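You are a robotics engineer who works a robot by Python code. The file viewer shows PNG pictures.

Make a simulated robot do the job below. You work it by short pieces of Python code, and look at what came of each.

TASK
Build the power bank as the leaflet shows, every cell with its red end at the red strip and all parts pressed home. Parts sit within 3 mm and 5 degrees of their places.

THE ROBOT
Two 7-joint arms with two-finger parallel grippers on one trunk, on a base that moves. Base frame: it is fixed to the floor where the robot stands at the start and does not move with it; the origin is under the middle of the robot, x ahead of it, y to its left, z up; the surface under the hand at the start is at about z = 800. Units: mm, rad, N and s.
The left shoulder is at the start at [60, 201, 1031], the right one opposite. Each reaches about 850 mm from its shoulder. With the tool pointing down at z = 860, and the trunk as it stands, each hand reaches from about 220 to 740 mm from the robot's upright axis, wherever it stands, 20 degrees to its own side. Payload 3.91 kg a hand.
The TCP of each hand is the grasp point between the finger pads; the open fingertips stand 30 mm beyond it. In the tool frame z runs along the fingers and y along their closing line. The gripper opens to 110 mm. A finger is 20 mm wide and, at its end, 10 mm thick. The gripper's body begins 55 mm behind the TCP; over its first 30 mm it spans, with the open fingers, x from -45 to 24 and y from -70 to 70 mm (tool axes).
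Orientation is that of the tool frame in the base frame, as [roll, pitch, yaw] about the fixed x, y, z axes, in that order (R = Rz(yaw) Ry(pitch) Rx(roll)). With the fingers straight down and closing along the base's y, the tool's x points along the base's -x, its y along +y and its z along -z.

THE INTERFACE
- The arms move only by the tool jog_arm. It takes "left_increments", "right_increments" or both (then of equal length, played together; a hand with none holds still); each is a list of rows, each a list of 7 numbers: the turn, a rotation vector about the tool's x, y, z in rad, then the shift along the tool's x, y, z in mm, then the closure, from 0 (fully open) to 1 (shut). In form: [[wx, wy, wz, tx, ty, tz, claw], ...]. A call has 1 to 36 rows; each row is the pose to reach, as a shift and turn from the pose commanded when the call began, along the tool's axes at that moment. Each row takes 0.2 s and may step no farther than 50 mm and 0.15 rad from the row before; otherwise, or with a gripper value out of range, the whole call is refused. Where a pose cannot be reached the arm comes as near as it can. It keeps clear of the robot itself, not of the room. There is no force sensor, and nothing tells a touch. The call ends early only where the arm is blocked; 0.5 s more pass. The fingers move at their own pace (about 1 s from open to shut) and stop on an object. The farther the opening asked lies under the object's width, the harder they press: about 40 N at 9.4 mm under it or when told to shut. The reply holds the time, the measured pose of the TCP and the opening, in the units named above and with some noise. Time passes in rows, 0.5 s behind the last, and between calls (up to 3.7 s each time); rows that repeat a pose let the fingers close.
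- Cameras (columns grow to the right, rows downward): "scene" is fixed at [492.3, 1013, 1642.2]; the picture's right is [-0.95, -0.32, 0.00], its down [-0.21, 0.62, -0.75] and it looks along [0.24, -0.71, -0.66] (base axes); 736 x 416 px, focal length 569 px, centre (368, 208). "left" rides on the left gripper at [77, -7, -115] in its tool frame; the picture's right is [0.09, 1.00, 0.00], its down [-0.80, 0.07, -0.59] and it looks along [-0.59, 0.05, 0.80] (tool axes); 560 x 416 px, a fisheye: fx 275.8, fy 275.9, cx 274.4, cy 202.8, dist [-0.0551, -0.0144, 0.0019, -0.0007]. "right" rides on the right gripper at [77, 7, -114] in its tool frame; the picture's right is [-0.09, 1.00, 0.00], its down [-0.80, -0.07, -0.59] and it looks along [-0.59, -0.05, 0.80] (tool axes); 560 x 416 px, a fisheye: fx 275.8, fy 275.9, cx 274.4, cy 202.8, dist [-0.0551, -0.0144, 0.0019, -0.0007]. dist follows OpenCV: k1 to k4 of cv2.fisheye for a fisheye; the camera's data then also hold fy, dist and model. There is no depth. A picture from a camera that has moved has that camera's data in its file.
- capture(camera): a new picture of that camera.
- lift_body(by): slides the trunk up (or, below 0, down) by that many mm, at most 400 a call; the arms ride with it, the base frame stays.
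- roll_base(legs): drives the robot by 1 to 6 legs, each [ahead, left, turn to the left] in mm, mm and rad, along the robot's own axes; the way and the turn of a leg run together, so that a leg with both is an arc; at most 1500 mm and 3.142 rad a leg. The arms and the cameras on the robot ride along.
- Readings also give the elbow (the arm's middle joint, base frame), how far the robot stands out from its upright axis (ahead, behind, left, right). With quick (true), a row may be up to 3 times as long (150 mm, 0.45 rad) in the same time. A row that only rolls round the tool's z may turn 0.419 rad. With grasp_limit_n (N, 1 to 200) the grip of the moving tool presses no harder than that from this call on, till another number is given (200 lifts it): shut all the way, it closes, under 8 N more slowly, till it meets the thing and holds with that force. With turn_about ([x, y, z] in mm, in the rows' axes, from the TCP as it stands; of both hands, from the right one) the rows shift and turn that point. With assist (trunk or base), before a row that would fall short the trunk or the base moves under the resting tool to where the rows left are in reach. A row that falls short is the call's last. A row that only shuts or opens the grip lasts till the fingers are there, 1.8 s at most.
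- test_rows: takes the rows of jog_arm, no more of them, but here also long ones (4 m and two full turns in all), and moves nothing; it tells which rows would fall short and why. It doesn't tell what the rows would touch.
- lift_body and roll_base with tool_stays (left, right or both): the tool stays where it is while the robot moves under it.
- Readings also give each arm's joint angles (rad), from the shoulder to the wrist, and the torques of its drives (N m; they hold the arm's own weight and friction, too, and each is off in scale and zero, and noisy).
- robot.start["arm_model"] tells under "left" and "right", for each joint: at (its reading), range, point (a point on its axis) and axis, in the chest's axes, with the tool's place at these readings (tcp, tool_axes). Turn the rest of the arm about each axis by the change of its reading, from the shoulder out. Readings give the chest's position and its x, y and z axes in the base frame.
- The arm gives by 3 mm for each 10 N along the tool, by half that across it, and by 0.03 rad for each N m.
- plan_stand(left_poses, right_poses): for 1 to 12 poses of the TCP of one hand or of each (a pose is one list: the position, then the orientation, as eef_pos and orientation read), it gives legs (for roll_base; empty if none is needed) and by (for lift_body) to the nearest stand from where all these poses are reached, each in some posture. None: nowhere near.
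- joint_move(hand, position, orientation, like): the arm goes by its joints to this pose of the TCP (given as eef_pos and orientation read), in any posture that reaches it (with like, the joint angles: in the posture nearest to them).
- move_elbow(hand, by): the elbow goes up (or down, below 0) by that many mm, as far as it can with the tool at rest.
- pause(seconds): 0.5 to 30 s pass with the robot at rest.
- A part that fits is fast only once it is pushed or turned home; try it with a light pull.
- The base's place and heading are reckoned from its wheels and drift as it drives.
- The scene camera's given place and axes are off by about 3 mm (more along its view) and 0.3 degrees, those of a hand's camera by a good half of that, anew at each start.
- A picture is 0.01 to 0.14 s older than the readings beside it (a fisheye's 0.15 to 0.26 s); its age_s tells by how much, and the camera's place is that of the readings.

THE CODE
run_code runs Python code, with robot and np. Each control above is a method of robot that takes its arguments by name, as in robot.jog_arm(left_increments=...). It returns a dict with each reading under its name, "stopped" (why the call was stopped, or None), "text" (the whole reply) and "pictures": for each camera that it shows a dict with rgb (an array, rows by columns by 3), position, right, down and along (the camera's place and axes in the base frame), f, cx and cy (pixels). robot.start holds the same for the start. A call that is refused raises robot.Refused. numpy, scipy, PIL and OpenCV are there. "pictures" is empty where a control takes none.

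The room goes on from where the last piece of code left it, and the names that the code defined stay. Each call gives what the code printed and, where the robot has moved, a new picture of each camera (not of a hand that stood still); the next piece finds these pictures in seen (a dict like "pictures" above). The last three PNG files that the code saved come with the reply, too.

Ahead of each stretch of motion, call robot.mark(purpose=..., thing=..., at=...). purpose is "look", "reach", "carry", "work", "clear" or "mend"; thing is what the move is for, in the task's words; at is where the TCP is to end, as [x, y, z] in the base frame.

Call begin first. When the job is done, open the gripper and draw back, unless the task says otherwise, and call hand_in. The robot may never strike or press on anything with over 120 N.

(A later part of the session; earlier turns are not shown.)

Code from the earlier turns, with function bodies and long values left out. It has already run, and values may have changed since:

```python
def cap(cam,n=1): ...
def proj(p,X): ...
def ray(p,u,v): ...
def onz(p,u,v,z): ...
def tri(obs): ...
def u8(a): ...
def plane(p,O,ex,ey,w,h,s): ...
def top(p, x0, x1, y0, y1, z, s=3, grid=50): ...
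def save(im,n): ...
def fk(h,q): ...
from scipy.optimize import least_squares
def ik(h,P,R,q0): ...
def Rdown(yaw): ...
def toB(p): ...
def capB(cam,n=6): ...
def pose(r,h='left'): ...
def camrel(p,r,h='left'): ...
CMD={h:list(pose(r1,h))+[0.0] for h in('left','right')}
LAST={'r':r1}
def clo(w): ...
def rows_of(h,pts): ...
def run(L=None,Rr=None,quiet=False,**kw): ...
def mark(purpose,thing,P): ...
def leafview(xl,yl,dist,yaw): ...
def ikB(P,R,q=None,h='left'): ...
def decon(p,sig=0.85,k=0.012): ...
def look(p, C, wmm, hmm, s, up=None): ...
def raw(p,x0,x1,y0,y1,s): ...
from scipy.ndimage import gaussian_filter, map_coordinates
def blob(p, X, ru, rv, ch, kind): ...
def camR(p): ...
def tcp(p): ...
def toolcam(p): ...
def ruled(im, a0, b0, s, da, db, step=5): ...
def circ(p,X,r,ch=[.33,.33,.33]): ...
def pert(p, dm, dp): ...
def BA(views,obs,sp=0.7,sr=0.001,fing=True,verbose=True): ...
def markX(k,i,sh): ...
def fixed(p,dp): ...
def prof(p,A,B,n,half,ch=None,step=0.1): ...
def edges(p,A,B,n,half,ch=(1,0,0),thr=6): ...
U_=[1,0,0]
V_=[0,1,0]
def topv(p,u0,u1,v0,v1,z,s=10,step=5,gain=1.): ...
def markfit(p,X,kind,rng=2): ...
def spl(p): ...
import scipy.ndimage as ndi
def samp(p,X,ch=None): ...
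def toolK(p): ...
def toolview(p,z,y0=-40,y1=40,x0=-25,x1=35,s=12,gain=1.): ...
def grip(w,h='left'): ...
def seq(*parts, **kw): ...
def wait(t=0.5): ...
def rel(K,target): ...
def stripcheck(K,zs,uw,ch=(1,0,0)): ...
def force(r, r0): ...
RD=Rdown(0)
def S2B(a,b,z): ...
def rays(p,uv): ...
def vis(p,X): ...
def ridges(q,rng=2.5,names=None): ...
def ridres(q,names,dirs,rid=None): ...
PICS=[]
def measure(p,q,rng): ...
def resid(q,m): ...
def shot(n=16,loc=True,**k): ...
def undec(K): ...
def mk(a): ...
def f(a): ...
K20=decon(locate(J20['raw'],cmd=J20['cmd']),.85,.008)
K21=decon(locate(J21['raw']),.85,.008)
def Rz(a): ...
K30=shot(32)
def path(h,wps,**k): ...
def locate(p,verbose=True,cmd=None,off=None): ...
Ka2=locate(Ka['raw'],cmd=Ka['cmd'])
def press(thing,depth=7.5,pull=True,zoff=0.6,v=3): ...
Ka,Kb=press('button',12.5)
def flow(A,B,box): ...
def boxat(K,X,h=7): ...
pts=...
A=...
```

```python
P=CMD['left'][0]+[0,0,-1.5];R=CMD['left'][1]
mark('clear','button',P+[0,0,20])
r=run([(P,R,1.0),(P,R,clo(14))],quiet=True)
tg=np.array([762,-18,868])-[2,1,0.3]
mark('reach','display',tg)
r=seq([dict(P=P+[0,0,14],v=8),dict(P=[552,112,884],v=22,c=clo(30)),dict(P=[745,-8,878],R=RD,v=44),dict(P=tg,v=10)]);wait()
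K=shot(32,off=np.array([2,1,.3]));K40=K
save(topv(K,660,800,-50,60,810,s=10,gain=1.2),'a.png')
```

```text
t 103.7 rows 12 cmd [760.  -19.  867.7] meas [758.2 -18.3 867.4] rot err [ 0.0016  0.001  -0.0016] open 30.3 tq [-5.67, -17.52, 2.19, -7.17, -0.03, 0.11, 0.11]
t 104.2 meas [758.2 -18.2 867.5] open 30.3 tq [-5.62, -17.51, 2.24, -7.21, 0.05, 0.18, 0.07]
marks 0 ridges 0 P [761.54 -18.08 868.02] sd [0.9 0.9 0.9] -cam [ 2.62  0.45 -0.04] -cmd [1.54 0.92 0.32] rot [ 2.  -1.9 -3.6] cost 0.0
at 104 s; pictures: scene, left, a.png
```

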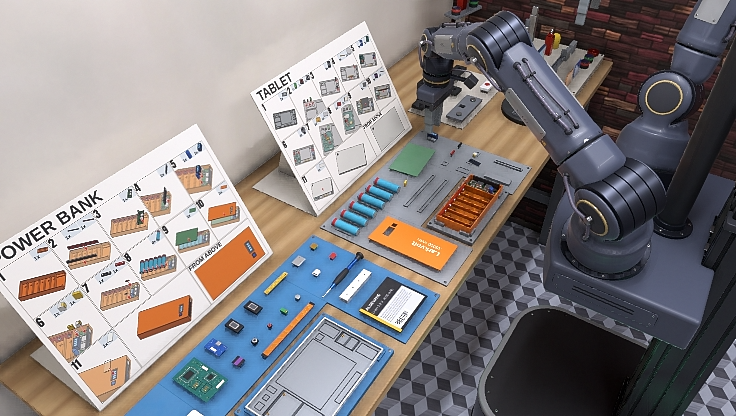

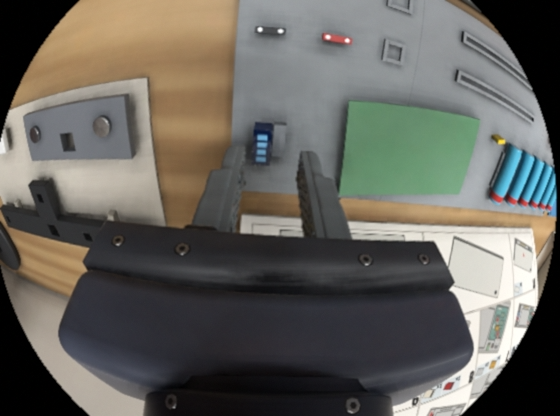

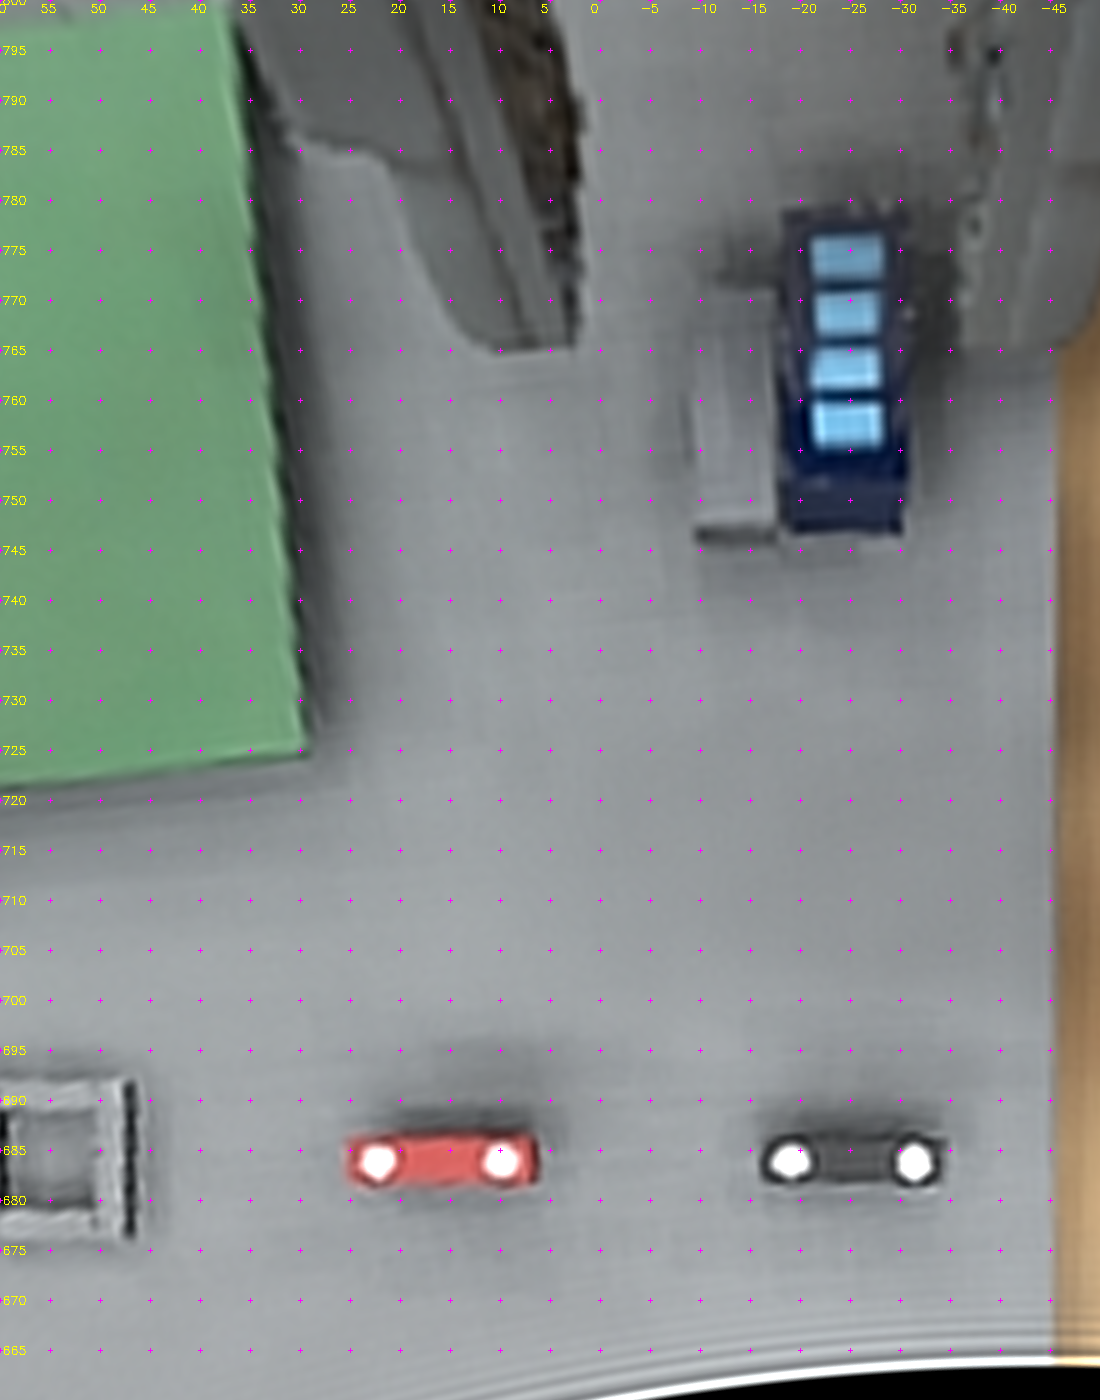

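```python
P=rel(K40,[761.1,-24.35,845.8])
mark('reach','display',P)
r=seq([dict(P=P+[0,0,9],c=clo(20),R=Rdown(0.003),v=7),dict(P=P,v=5)]);wait()
K=shot(24,off=np.array([1.54,.92,.32]))
save(np.hstack([toolview(K,z,y0=-18,y1=18,x0=-22,x1=24,s=20,gain=1.4) for z in(26,41.3)]),'a.png')
```

```text
t 105.7 rows 6 cmd [759.6 -25.3 845.5] meas [758.2 -25.2 846.3] rot err [0.0046 0.002  0.0044] open 20.5 tq [-5.97, -16.99, 2.25, -7.54, 0.08, 0.27, 0.07]
t 106.2 meas [758.  -25.5 846.2] open 20.5 tq [-5.64, -17.51, 2.15, -7.19, 0.05, 0.19, 0.07]
marks 0 ridges 0 P [760.76 -24.45 845.61] sd [0.9 0.9 0.9] -cam [1.93 0.55 0.44] -cmd [1.2  0.82 0.13] rot [4.7 0.8 3.7] cost 0.0
at 106 s; pictures: scene, left, a.png
```

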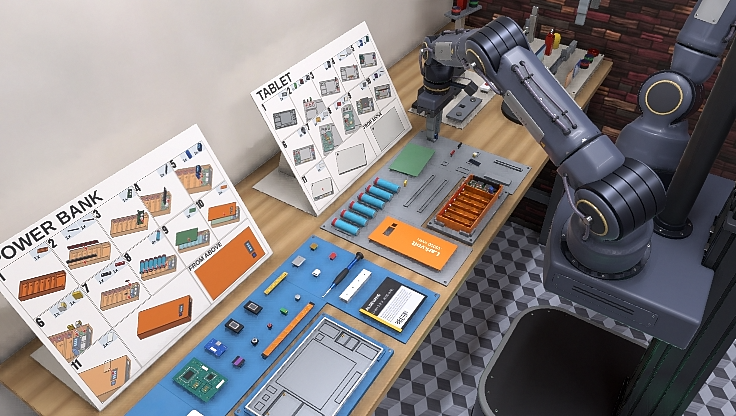

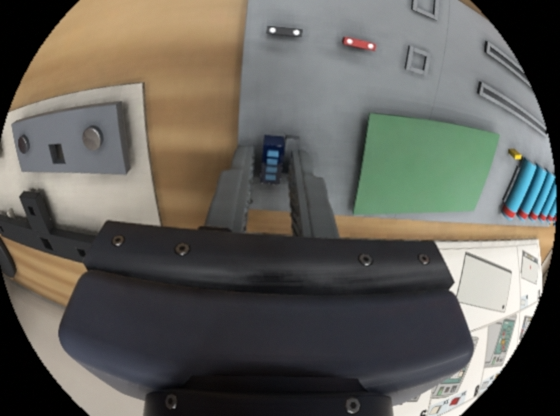

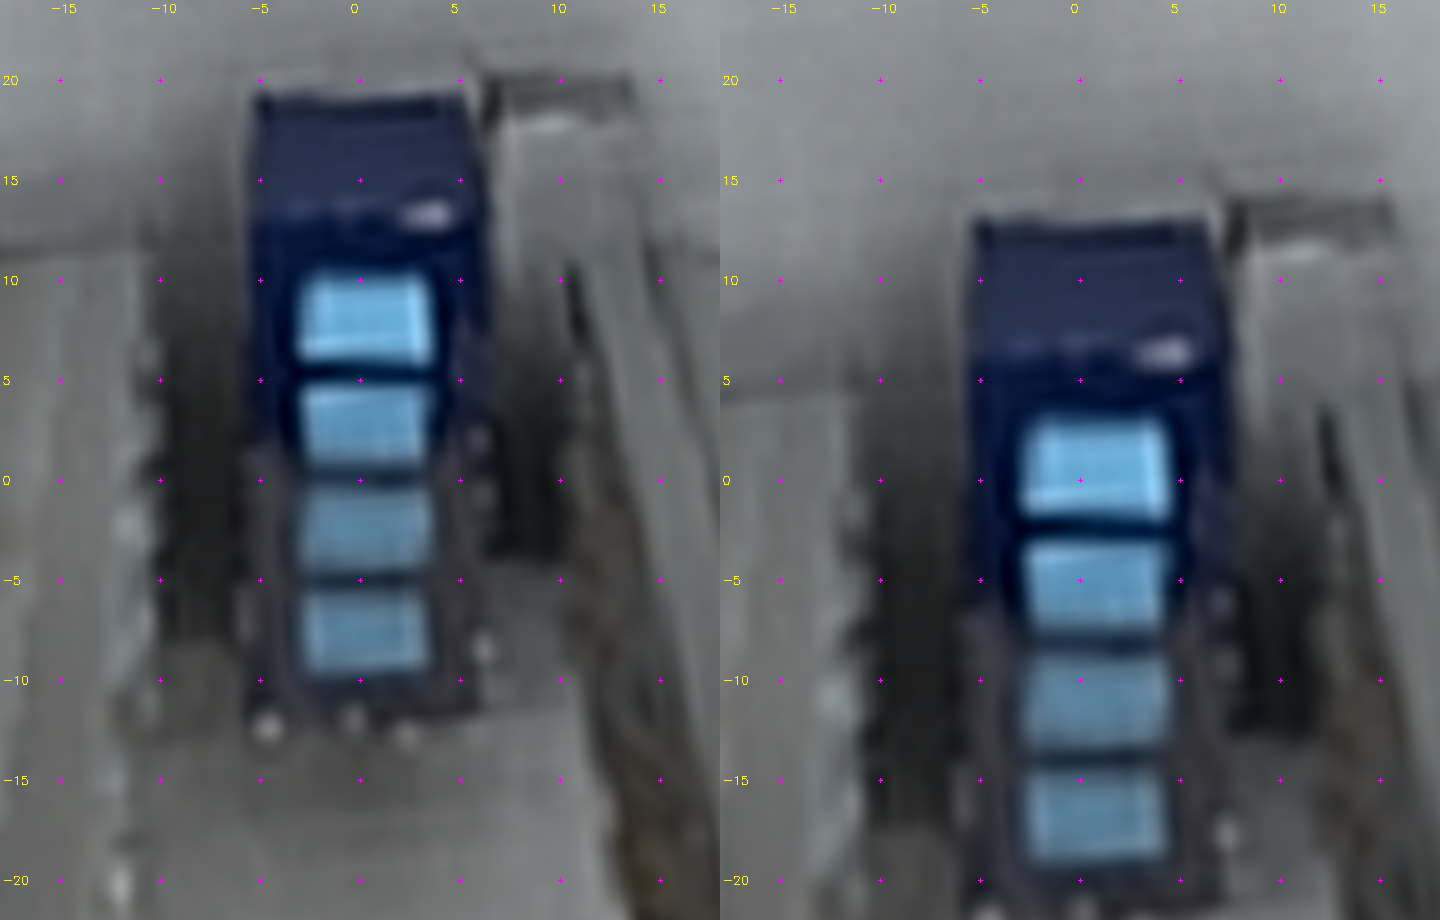

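```python
P=CMD['left'][0].copy()
mark('reach','display',P)
r=seq(0,grasp_limit_n=40)
OFF=np.array([2.8,1.7,0.4])
tg=np.array([559.4,124.9,867.2])-OFF
mark('carry','display',tg)
r=seq([dict(P=P+[0,0,14],v=8),dict(P=[738,-8,886],v=26),dict(P=[572,112,887],R=Rdown(0.001),v=44),dict(P=tg+[0,0,13],v=12),dict(P=tg,v=6)]);wait()
K=shot(32)
save(np.hstack([topv(K,525,590,105,145,823.3,s=15,gain=1.5),toolview(K,41.3,y0=-15,y1=15,x0=-33,x1=32,s=15,gain=1.5)]),'a.png')
T=toolK(K);print(edges(T,[0,-2,26],[0,2.5,26],U_,12,(0,.5,.5),25),edges(T,[-9,0,26],[9,0,26],V_,5,(0,.5,.5),15),edges(T,[13,-4,41.3],[13,4,41.3],U_,4,(1,0,0),8))
```

```text
t 107.0 rows 1 cmd [759.6 -25.3 845.5] meas [758.4 -25.5 846.5] rot err [0.0066 0.002  0.0044] open 10.9 tq [-5.69, -17.27, 2.04, -7.08, 0.06, 0.18, 0.07]
t 110.1 rows 14 cmd [556.6 123.2 866.8] meas [555.9 124.4 869.2] rot err [0.0066 0.003  0.0064] open 11.0 tq [-3.1, -8.95, 1.72, -5.42, 0.0, 0.14, 0.1]
t 110.6 meas [556.  124.2 869.4] open 11.0 tq [-3.17, -9.36, 1.88, -5.44, 0.05, 0.2, 0.06]
marks 7 ridges 46 P [559.14 126.12 868.08] sd [0.13 0.11 0.23] -cam [2.97 1.73 0.39] -cmd [2.54 2.92 1.28] rot [5.6 2.7 5.5] cost 11.9
[(-11.4, -40), (-8.8, 28), (-5.3, -44), (-3.9, 29), (-0.0, -31), (1.8, 34), (5.1, -82), (6.4, 100), (10.7, -53)] [(-3.1, 45), (3.0, -42)] [(13.5, -37), (14.7, 28), (16.5, -8)]
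at 111 s; pictures: scene, left, a.png
```

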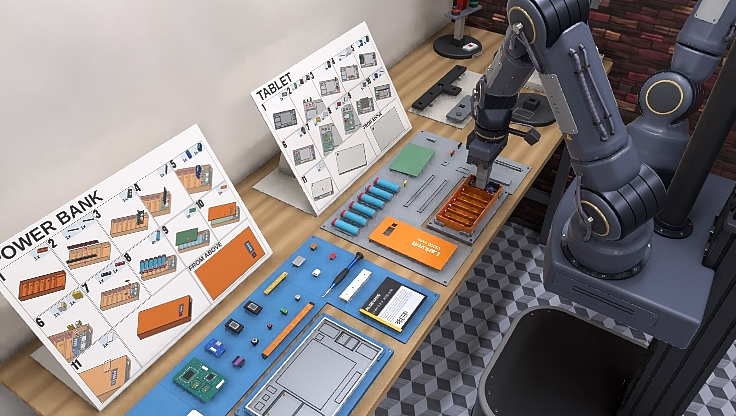

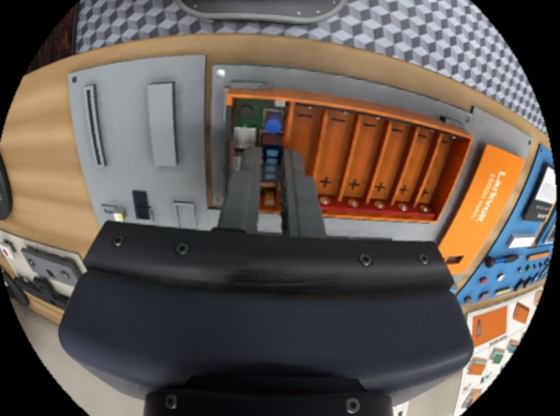

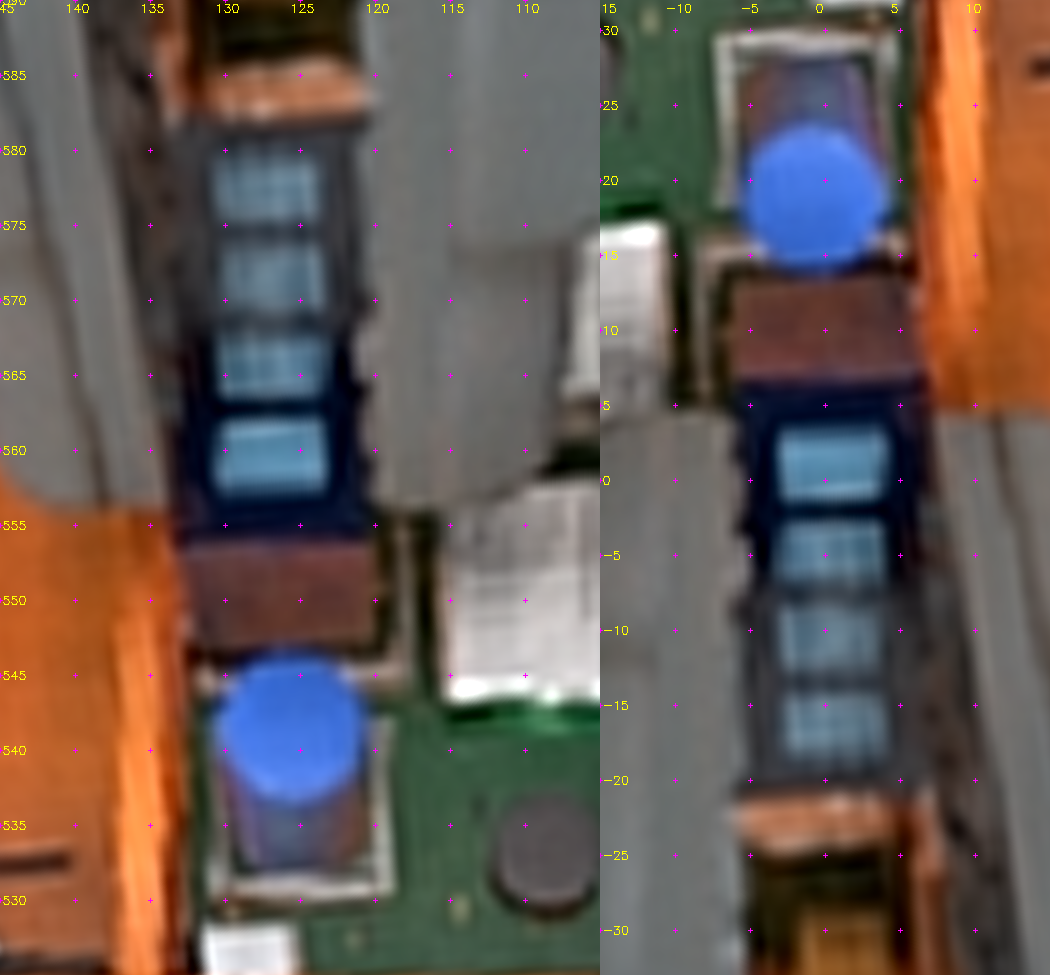

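```python
tg=rel(K,[560.0,125.2,861.6])
mark('carry','display',tg)
r0=LAST['r']
r=seq([dict(P=tg+[0,0,4.5],R=Rdown(-0.005),v=1.2),dict(P=tg,v=2)]);r=wait();print(force(r,r0))
K=shot(24)
save(np.hstack([topv(K,525,590,105,145,823.3,s=15,gain=1.5),toolview(K,41.3,y0=-15,y1=15,x0=-33,x1=32,s=15,gain=1.5)]),'a.png')
```

```text
t 112.1 rows 6 cmd [557.5 122.3 860.3] meas [555.4 123.  861.4] rot err [ 0.0006 -0.002   0.0044] open 11.0 tq [-4.28, -8.73, 2.42, -5.58, 0.25, 0.02, 0.11]
t 112.6 meas [555.5 123.3 861. ] open 11.0 tq [-4.17, -9.25, 2.87, -5.23, 0.4, -0.17, 0.08]
[1.4 2.9 0.1]
marks 8 ridges 41 P [559.73 125.06 861.14] sd [0.11 0.11 0.23] -cam [ 2.28  1.33 -0.54] -cmd [2.27 2.78 0.82] rot [ 3.1 -4.7  2.6] cost 8.4
at 113 s; pictures: scene, left, a.png
```

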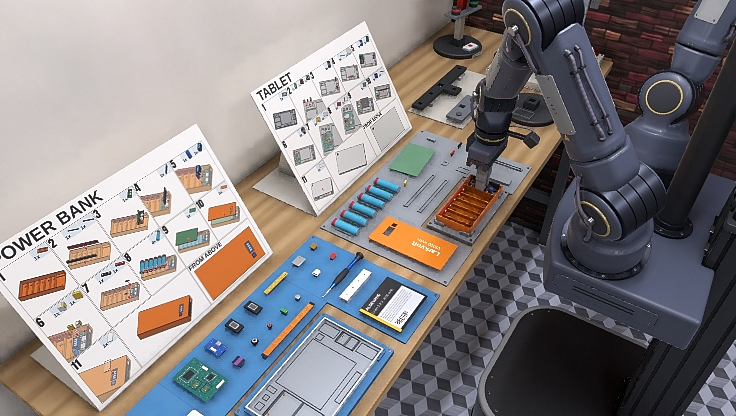

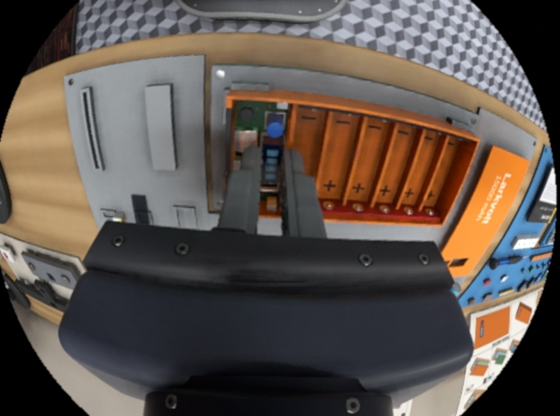

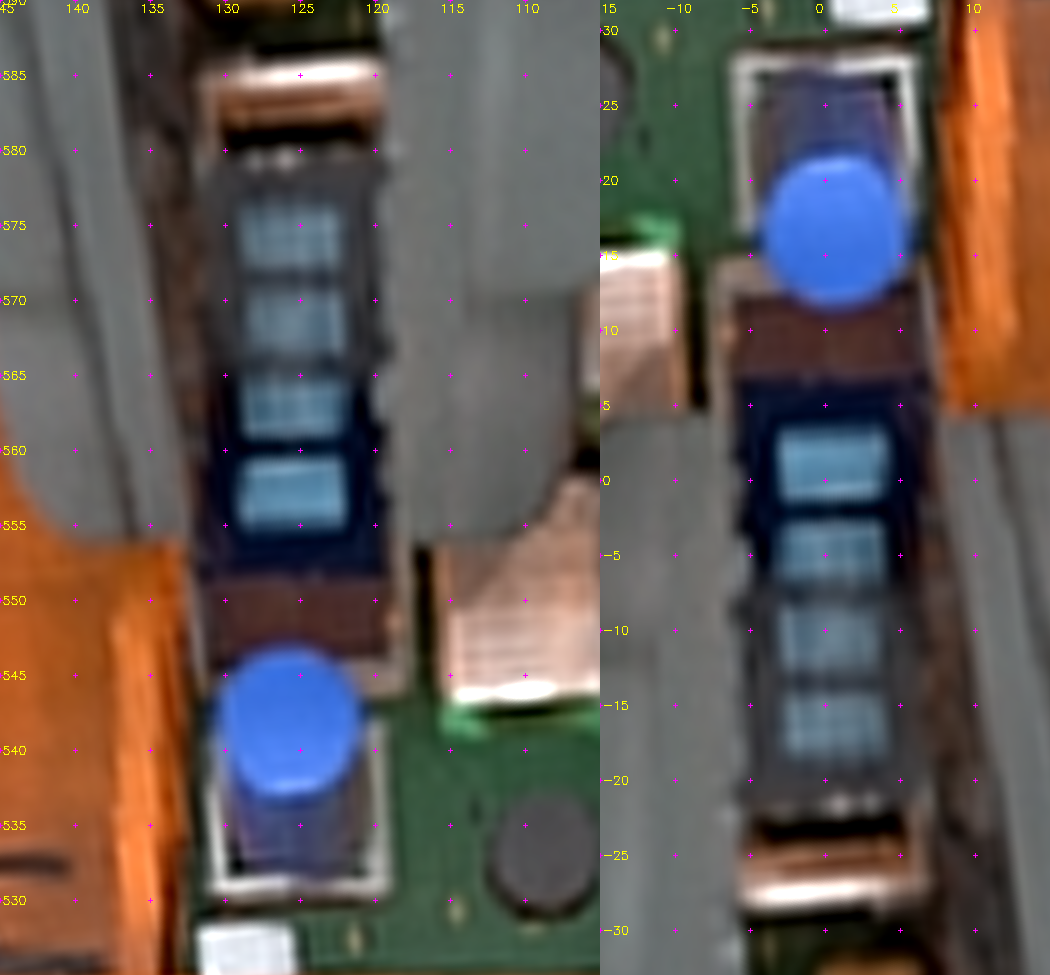

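```python
def pullcheck(A,B):
    pts={'mat block':[560,48,811],'mat block2':[520,48,811],'rib4':[545,157,824],'plate':[545,100,835.5],'near post':[521,100,835.5],'rib2':[545,201,824],'bracket':[517,108,820]}
    out={}
    for k,X in pts.items():
        if vis(A,np.array(X,float)): out[k]=flow(A,B,boxat(A,X)).tolist()
    print(out)
CMD_=CMD['left'][0]
Ka,Kb=press('display',8.0,zoff=0.8)
pullcheck(Ka,Kb)
save(np.hstack([topv(x,510,590,100,140,823.3,s=14,gain=1.5) for x in(Ka,Kb)]),'a.png')
```

```text
t 114.2 meas [556.6 122.5 861.3] open 11.0 tq [-2.18, -3.21, 1.4, -2.45, 0.36, -0.64, 0.05]
F [ 0.   4.7 21.7]
marks 8 ridges 42 P [559.68 125.06 860.94] sd [0.11 0.12 0.23] -cam [ 2.31  1.41 -0.39] -cmd [2.22 2.79 8.62] rot [ 2.2 -6.8  2.6] cost 9.5
t 116.0 meas [556.2 122.5 863.1] open 11.0 tq [-3.58, -9.54, 2.4, -5.82, 0.08, -0.05, 0.05]
F [-0.3  1.3 -0.6]
marks 8 ridges 43 P [559.67 124.9  861.7 ] sd [0.12 0.12 0.24] -cam [ 2.29  1.67 -1.88] -cmd [ 2.21  2.62 -0.74] rot [ 2.4 -0.4  1.5] cost 16.1
{'mat block': [0.57, 1.44], 'mat block2': [0.03, -0.71], 'rib4': [0.0, -0.57], 'plate': [-0.11, -0.07], 'near post': [0.24, -0.08], 'rib2': [-0.05, -0.92], 'bracket': [-1.29, -0.95]}
at 116 s; pictures: scene, a.png
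```

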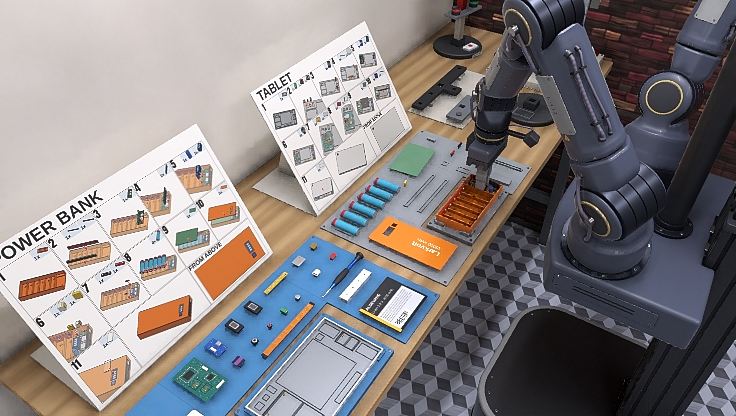

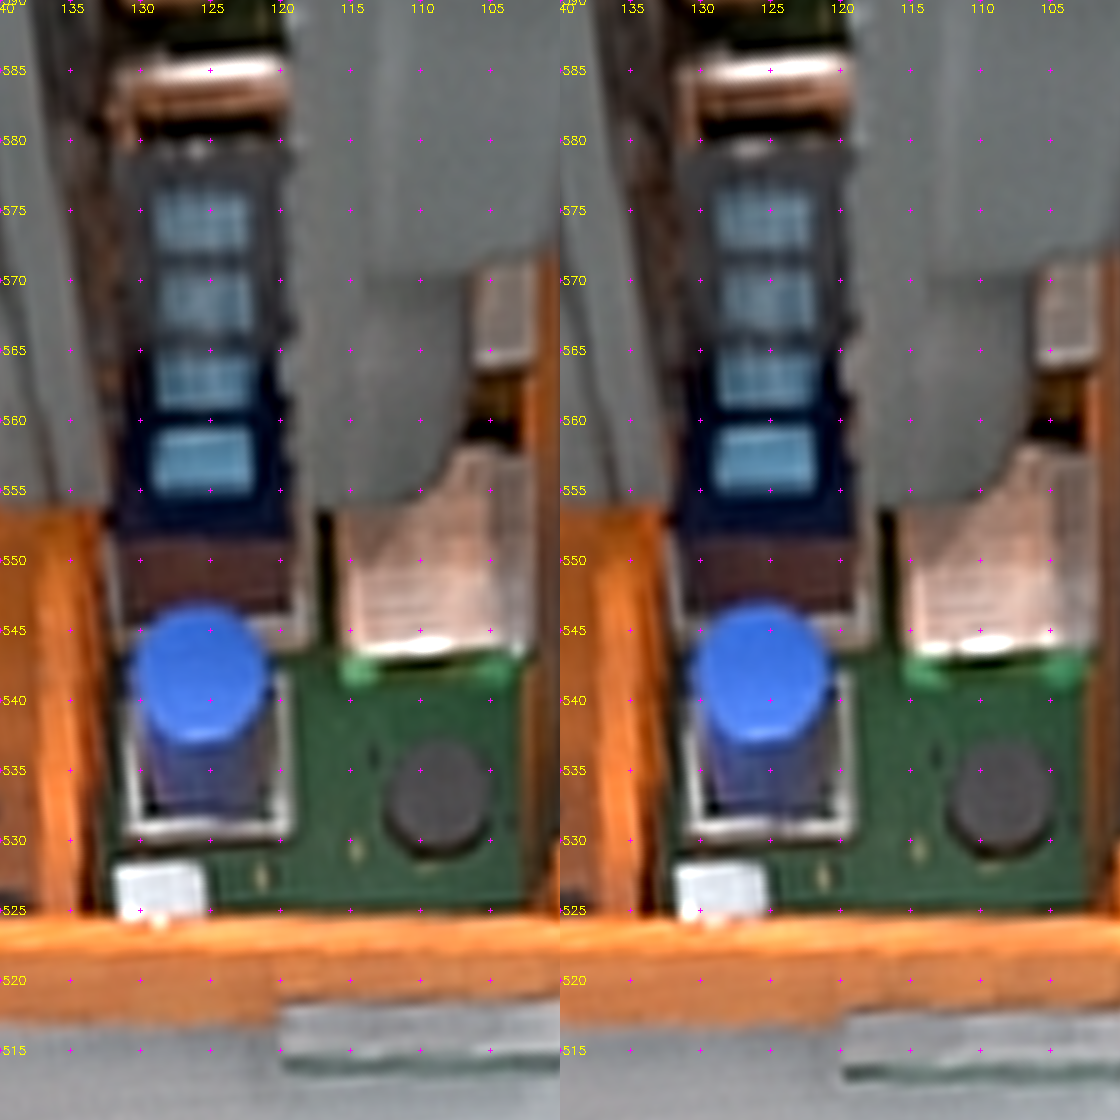

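```python
P=CMD['left'][0]+[0,0,-1.8];R=CMD['left'][1]
mark('clear','display',P+[0,0,20])
r=run([(P,R,1.0),(P,R,clo(19))],quiet=True)
RF=Rdown(-np.pi+1e-4)
tg=np.array([630,-6,860.])
mark('reach','LED',tg)
pts=path('left',[dict(P=P+[0,0,15],v=8),dict(P=[580,80,888],R=Rdown(-1.2),c=clo(24)),dict(P=[626,2,878],R=Rdown(-2.85)),dict(P=tg,R=RF,v=7)],w=0.145)
print(len(pts),robot.test_rows(left_increments=rows_of('left',pts))['text'])
r=run(pts);wait();print(r['left_joint angles'])
OFF=np.array([0.,0,0.4])
K=shot(32);K50=K
save(np.hstack([topv(x,610,650,-30,25,814.5,s=11,gain=1.1) for x in(K50,K20)]),'a.png')
save(np.hstack([topv(x,610,650,-30,25,814.5,s=11,gain=1.1) for x in(K30,K21)]),'b.png')
print([x['position'] for x in(K50,K20,K30,K21)])
```

```text
26 every row is in reach
t 122.5 rows 26 cmd [630.  -6. 860.] meas [629.8  -5.9 860. ] rot err [ 0.0016 -0.004  -0.0031] open 23.6 tq [-5.17, -13.98, 4.67, -5.07, -0.05, 0.09, 0.11]
t 123.0 meas [629.7  -5.8 860.8] open 23.6 tq [-4.84, -13.88, 4.99, -5.02, 0.04, 0.17, 0.1]
[-0.175, 1.098, 0.709, 1.595, -1.035, 1.152, -1.792]
marks 0 ridges 17 P [630.94  -3.63 860.35] sd [0.68 0.92 0.8 ] -cam [2.01 2.83 1.05] -cmd [0.94 2.37 0.35] rot [ 2.1  1.6 -1. ] cost 3.2
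[array([7.07825807e+02, 7.09148786e-01, 9.74540898e+02]), array([565.78707666, 142.92639618, 993.39731973]), array([482.64303179, 101.50276779, 991.71253915]), array([478.68731729,  14.89138009, 981.25903221])]
at 123 s; pictures: scene, left, a.png, b.png
```

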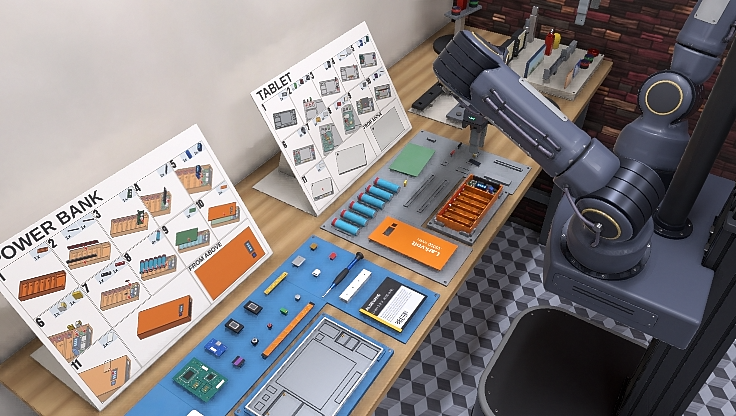

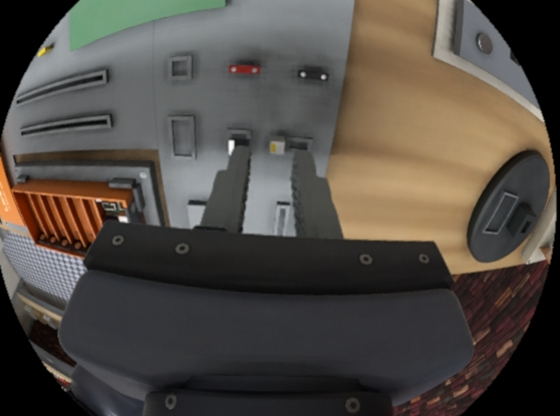

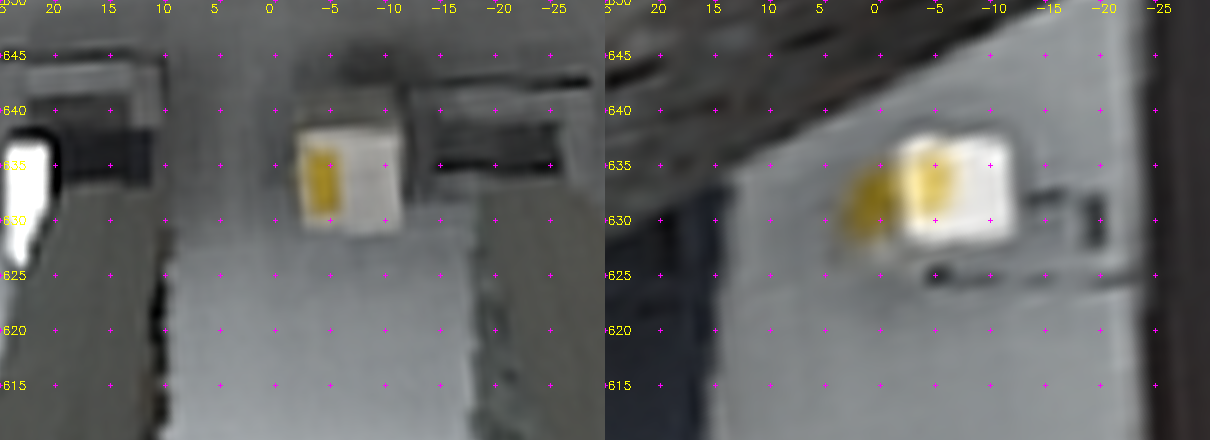

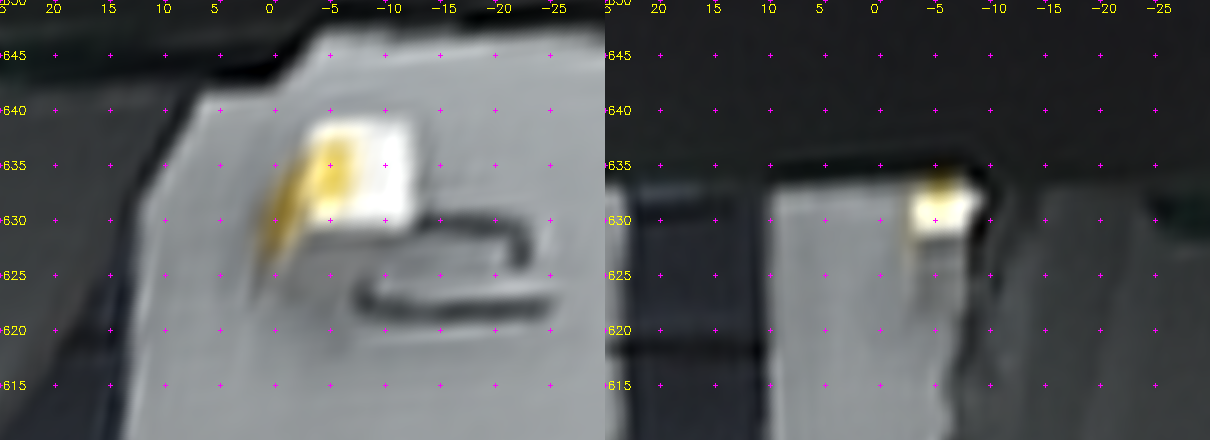

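```python
gg=(0,1,0)
print([edges(K50,[u-1,-7,814.6],[u+1,-7,814.6],V_,7,(1,0,0),25) for u in(630.8,636.6)],[edges(K50,[633.6,v-1,814.6],[633.6,v+1,814.6],U_,10,(1,0,0),12) for v in(-9.7,-7.5,-4)])
P=rel(K50,[633.6,-6.9,842.5])
mark('reach','LED',P)
r=seq([dict(P=P+[0,0,7],c=clo(16),v=6),dict(P=P,v=4)]);wait()
K=shot(32,off=K50['P']-K50['cmd'][0]);K51=K
save(np.hstack([toolview(K,z,y0=-18,y1=18,x0=-18,x1=20,s=20,gain=1.3) for z in(28,38)]),'a.png')
T=toolK(K);print([edges(T,[x-1,0,28],[x+1,0,28],V_,7,(1,0,0),25) for x in(-2.8,2.8)],[edges(T,[0,y-1,28],[0,y+1,28],U_,11,(1,0,0),12) for y in(-2.5,0.5,2.8)])
```

```text
[[(-11.4, 77), (-2.4, -69)], [(-11.4, 75), (-2.0, -81)]] [[(627.8, -13), (628.9, 47), (636.6, 16), (637.7, -48), (642.3, -29)], [(628.7, 44), (638.5, -71), (639.6, 15), (642.2, -31)], [(629.4, 39), (630.6, -15), (636.5, 13), (638.3, -94), (639.3, 19)]]
t 124.6 rows 6 cmd [632.7  -9.3 842.1] meas [631.8 -10.1 843.1] rot err [ 0.0046  0.001  -0.0011] open 15.7 tq [-4.98, -14.38, 5.03, -5.1, 0.05, 0.26, 0.02]
t 125.1 meas [632.2 -10.  843.3] open 15.7 tq [-4.92, -14.34, 5.01, -4.81, 0.01, 0.18, 0.08]
marks 4 ridges 13 P [633.27  -8.37 843.01] sd [0.56 0.81 0.6 ] -cam [ 0.96  0.77 -0.75] -cmd [0.61 0.9  0.87] rot [ 2.7  3.7 -1.1] cost 5.2
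[[(3.5, -55)], [(3.7, -56)]] [[(3.4, 14), (4.4, -25)], [(3.5, 20), (4.6, -54), (5.8, 12), (9.0, -21)], [(4.8, -44), (6.0, 12), (9.2, -20)]]
at 125 s; pictures: scene, left, a.png
```

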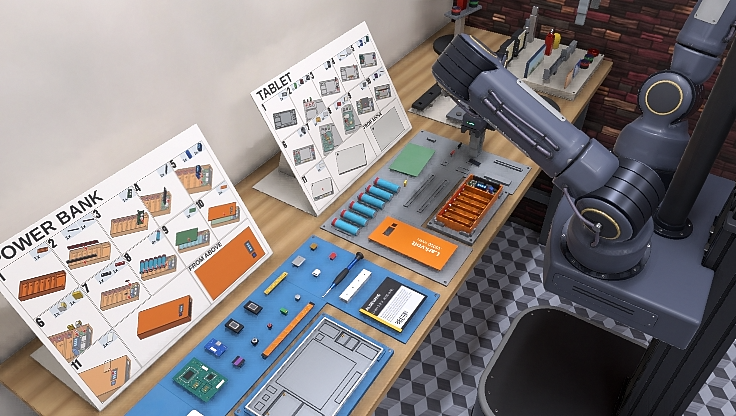

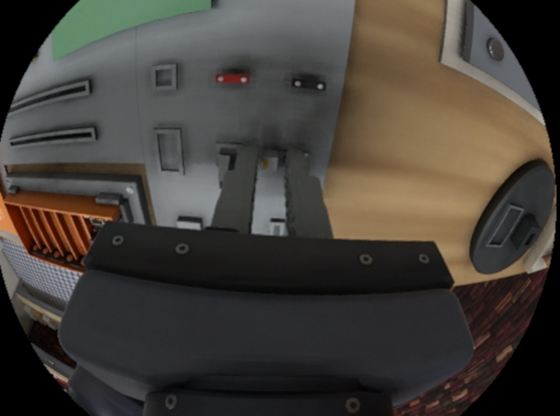

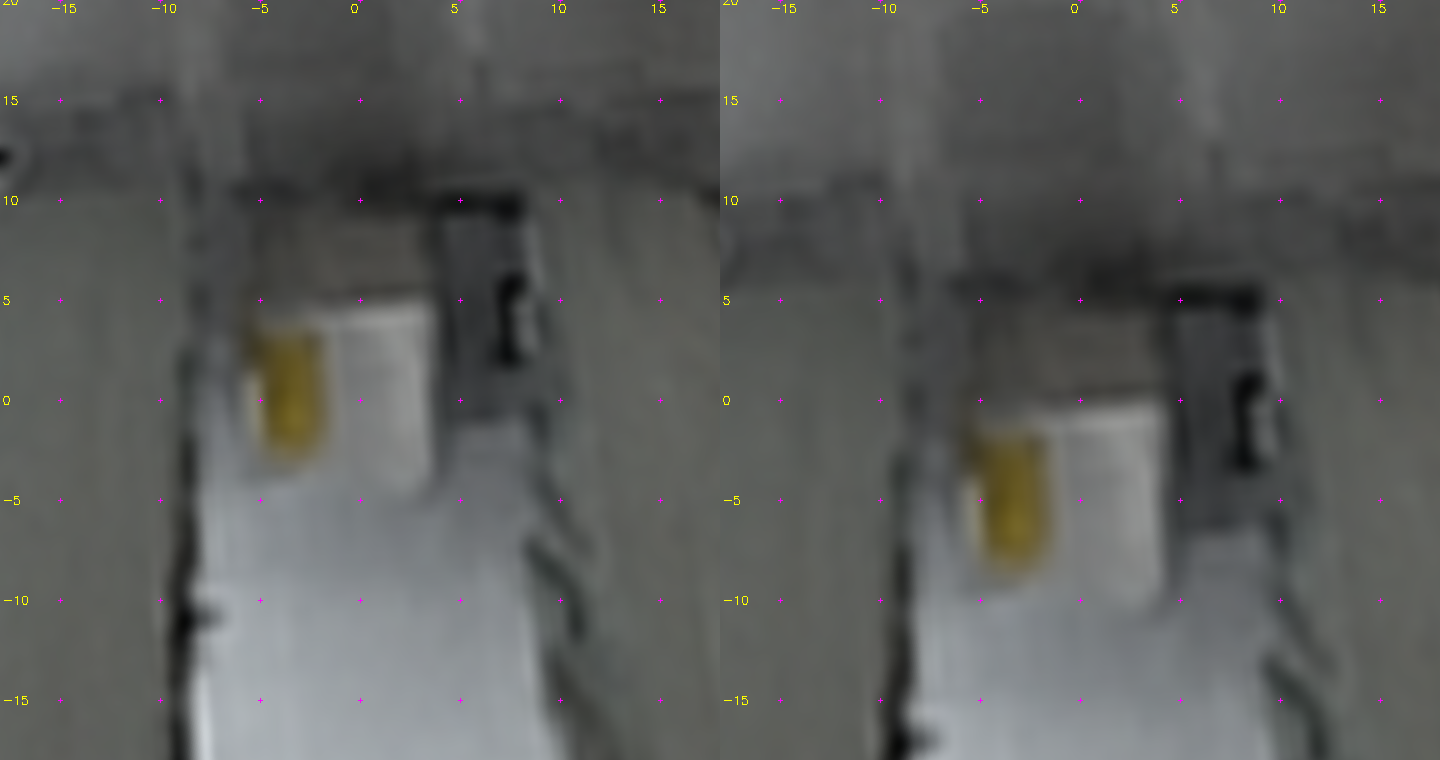

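```python
print([(i,np.round(x['P'],1).tolist()) for i,x in enumerate(PICS)][19:])
def dots(K,z=811.):
    out=[]
    for v in(22,9.8,-19,-31.3):
        X=np.array([684,v,z])
        for it in range(3):
            gu,gv=np.meshgrid(np.arange(-2.6,2.61,.1),np.arange(-3.4,3.41,.1),indexing='ij');I=samp(K,X+np.stack([gu,gv,0*gu],-1),(0,.5,.5))
            I=I*(np.hypot(gu,gv)<(3.3 if it==0 else 2.4))
            m=np.clip(I-(0.55*I.max()+.45*np.median(I)),0,None);X=X+[(m*gu).sum()/m.sum(),(m*gv).sum()/m.sum(),0]
        out.append(X[:2])
    return np.array(out)
Kd=PICS[20]
for nm,x in(('K40',K40),('Kdisp',Kd),('K50',K50),('K51',K51)):
    d=dots(x);print(nm,np.round(x['position'],1),np.round(d,2).tolist(),'spread',round((d[0,1]+d[1,1]-d[2,1]-d[3,1])/2,3),'pitch',round((d[0,1]-d[1,1]+d[2,1]-d[3,1])/2,3))
save(np.vstack([topv(x,672,696,-40,32,811,s=14) for x in(K40,Kd,K50,K51)]),'a.png')
```

```text
[(19, [761.5, -18.1, 868.0]), (20, [760.8, -24.4, 845.6]), (21, [559.1, 126.1, 868.1]), (22, [559.7, 125.1, 861.1]), (23, [559.7, 125.1, 860.9]), (24, [559.7, 124.9, 861.7]), (25, [630.9, -3.6, 860.4]), (26, [633.3, -8.4, 843.0])]
K40 [684.6 -22.7 982.2] [[683.84, 21.92], [683.88, 9.69], [683.92, -19.12], [683.75, -31.37]] spread 41.045 pitch 12.239
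Kdisp [684.2 -30.1 960. ] [[682.7, 22.8], [682.84, 10.47], [682.95, -18.37], [682.96, -30.79]] spread 41.216 pitch 12.372
K50 [7.078e+02 7.000e-01 9.745e+02] [[682.36, 23.21], [682.48, 10.92], [682.48, -17.61], [682.47, -29.8]] spread 40.773 pitch 12.239
K51 [710.4  -4.1 957. ] [[681.8, 23.02], [681.72, 10.57], [681.92, -18.14], [681.88, -30.37]] spread 41.055 pitch 12.338
at 125 s; pictures: a.png
```

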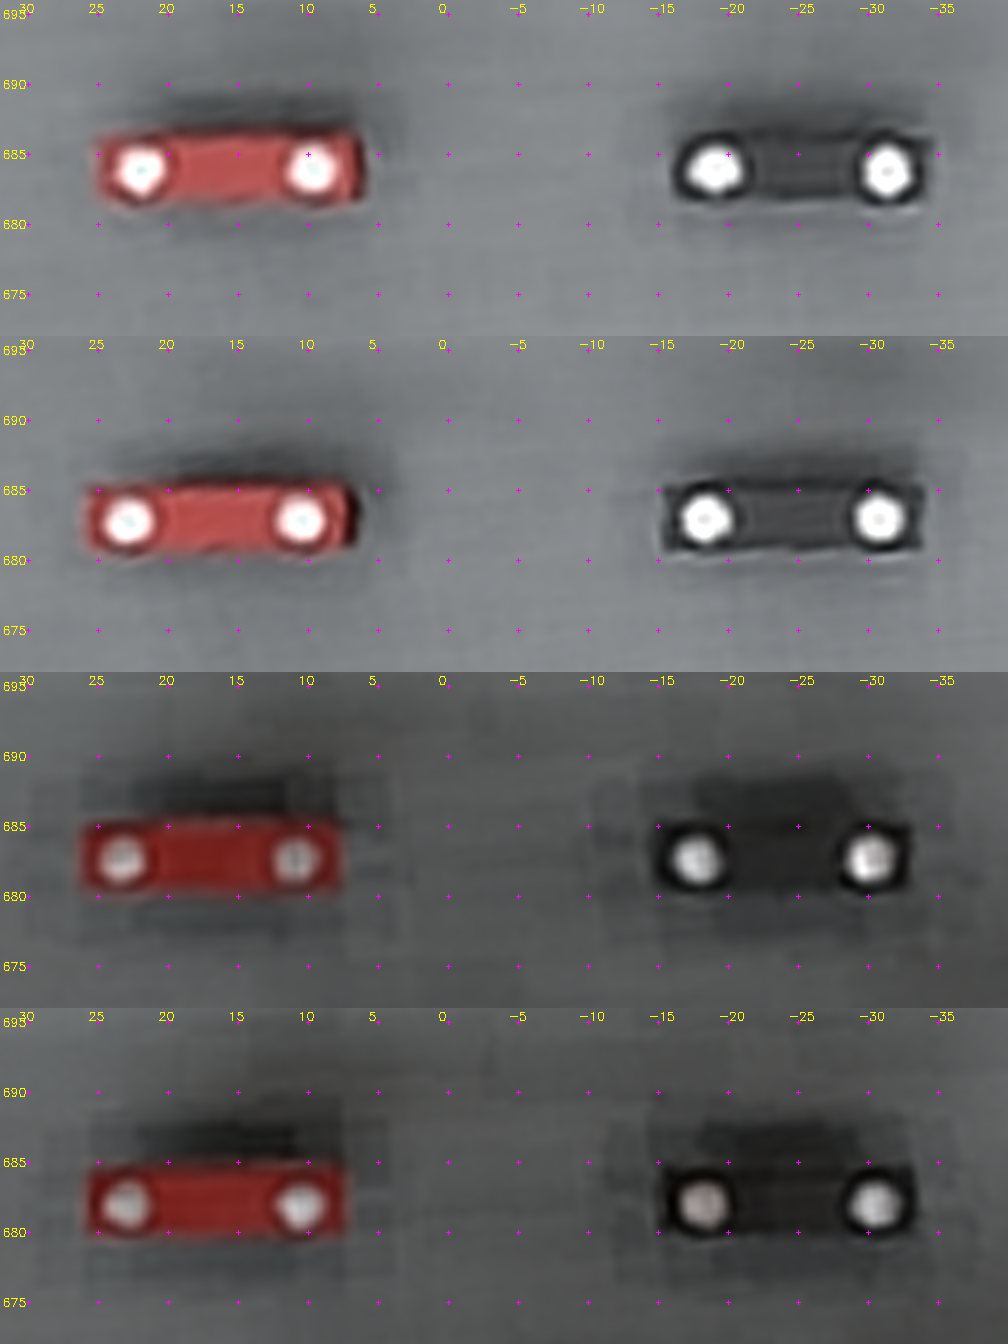

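```python
P=CMD['left'][0]+[0,0.9,-1.2]
mark('reach','LED',P)
r=run([(P,RF,CMD['left'][2]),(P,RF,CMD['left'][2]),(P,RF,1.0)],grasp_limit_n=20);wait()
K=shot(32,off=K51['P']-K51['cmd'][0]);K52=K
d=dots(K);sp=(d[0,1]+d[1,1]-d[2,1]-d[3,1])/2;dist=K['position'][2]-811
zb=40.75+(dist*41.216/sp-(Kd['position'][2]-811));print(sp,'zb',zb)
save(np.hstack([toolview(K,z,y0=-18,y1=18,x0=-18,x1=20,s=20,gain=1.5) for z in(zb-9.7,zb)]),'a.png')
T=toolK(K);z=zb-9.7;print([edges(T,[0,y-1,z],[0,y+1,z],U_,11,(1,0,0),8) for y in(-2.5,0.5,2.8)])
```

```text
t 126.6 rows 3 cmd [632.7  -8.4 840.9] meas [631.7  -9.4 840.9] rot err [ 0.0026  0.001  -0.0011] open 8.0 tq [-5.24, -14.63, 5.14, -4.55, 0.07, 0.13, 0.12]
t 127.1 meas [631.6  -9.5 841.1] open 8.0 tq [-4.86, -14.27, 4.98, -4.87, 0.01, 0.18, 0.06]
marks 4 ridges 13 P [633.91  -7.41 841.62] sd [0.5  0.67 0.52] -cam [ 0.78  1.98 -0.25] -cmd [1.25 0.96 0.67] rot [ 1.3  1.  -0.7] cost 4.5
41.00325807093479 zb 37.4032170664691
[[(-6.7, 11), (-5.7, -24), (-3.8, -9), (1.6, 12), (3.4, -31), (8.1, -29)], [(-5.4, -20), (-3.6, 12), (-2.6, -10), (0.3, -9), (1.4, 10), (3.2, -33), (8.4, -25), (10.8, 11)], [(-5.4, -11), (3.3, -40), (6.0, 9), (8.5, -25), (10.0, 13)]]
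at 127 s; pictures: scene, left, a.png
```

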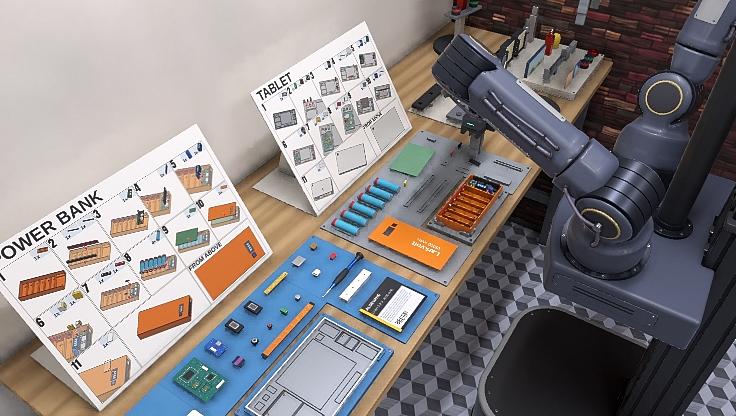

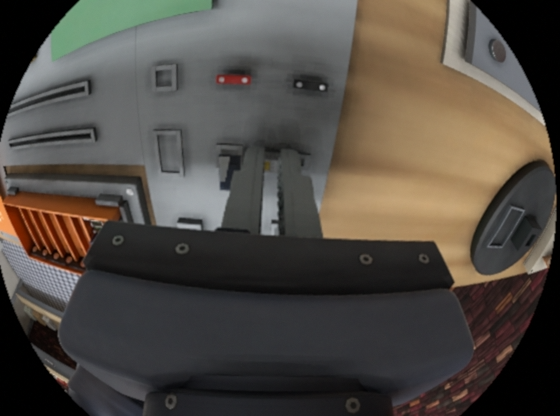

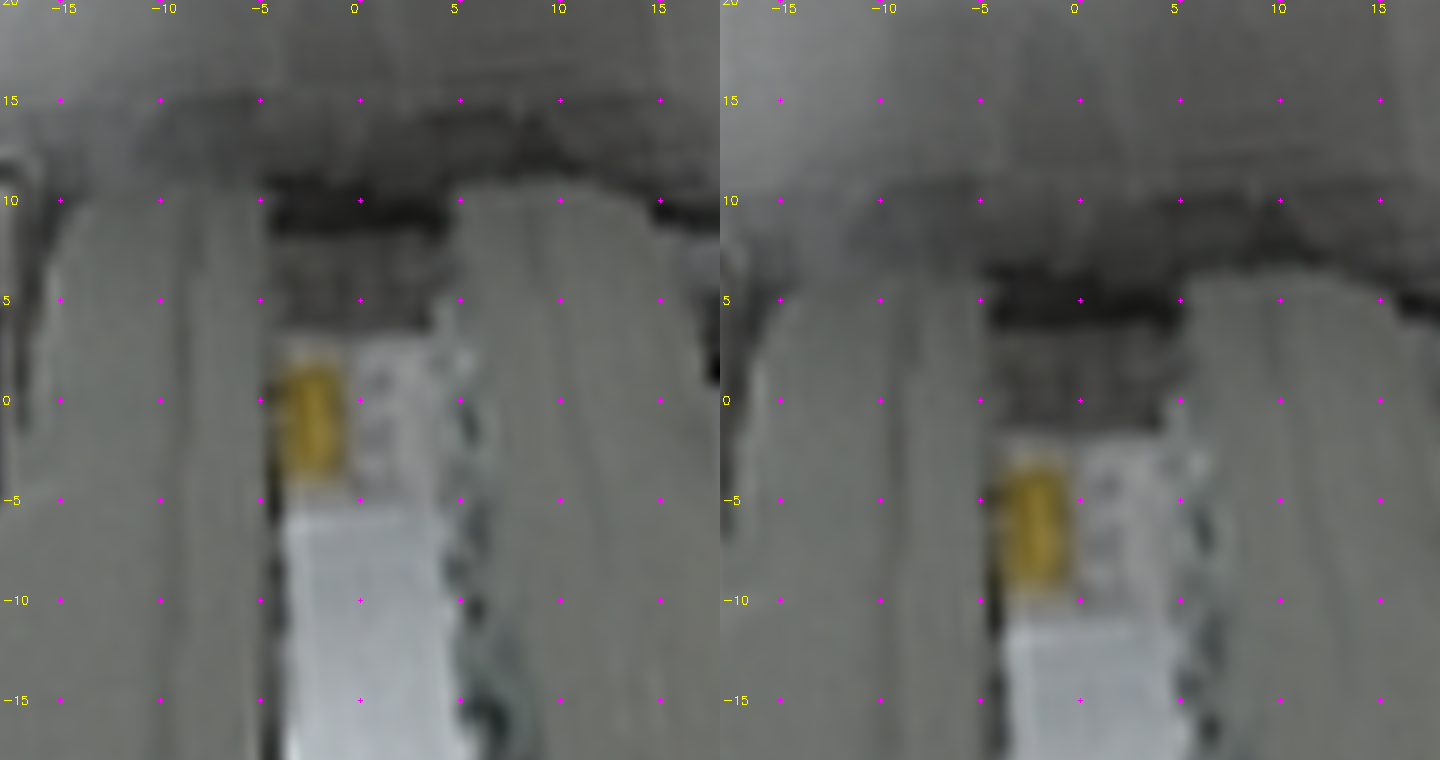

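```python
OFF=np.array([2.4,2.2,0.8])
tg=np.array([585.15,108.6,868.0])-OFF
mark('carry','LED',tg)
P=CMD['left'][0].copy()
pts=path('left',[dict(P=P+[0,0,12],v=7),dict(P=[622,15,878],R=Rdown(-2.5)),dict(P=[586,100,882],R=Rdown(-0.25)),dict(P=tg+[0,0,8],R=Rdown(-0.003),v=7),dict(P=tg,v=4)],w=0.145)
r=run(pts);wait()
K=shot(40);K53=K
save(np.hstack([topv(K,565,605,92,128,823.3,s=20,gain=1.4),topv(K30,565,605,92,128,823.3,s=20,gain=1.2)]),'a.png')
save(np.hstack([toolview(K,z,y0=-18,y1=18,x0=-18,x1=20,s=20,gain=1.3) for z in(27.3,37.4)]),'b.png')
```

```text
t 132.6 rows 27 cmd [582.8 106.4 867.2] meas [580.8 107.  868.9] rot err [ 0.0056 -0.     -0.0036] open 8.0 tq [-3.03, -9.66, 1.78, -5.29, -0.05, 0.11, 0.02]
t 133.1 meas [580.6 107.3 868.9] open 8.0 tq [-3.53, -10.47, 2.05, -5.6, 0.05, 0.22, 0.06]
marks 11 ridges 49 P [584.8  108.84 867.61] sd [0.11 0.11 0.21] -cam [1.99 2.47 0.24] -cmd [2.05 2.44 0.41] rot [ 6.1 -1.6 -4.3] cost 14.9
at 133 s; pictures: scene, left, a.png, b.png
```

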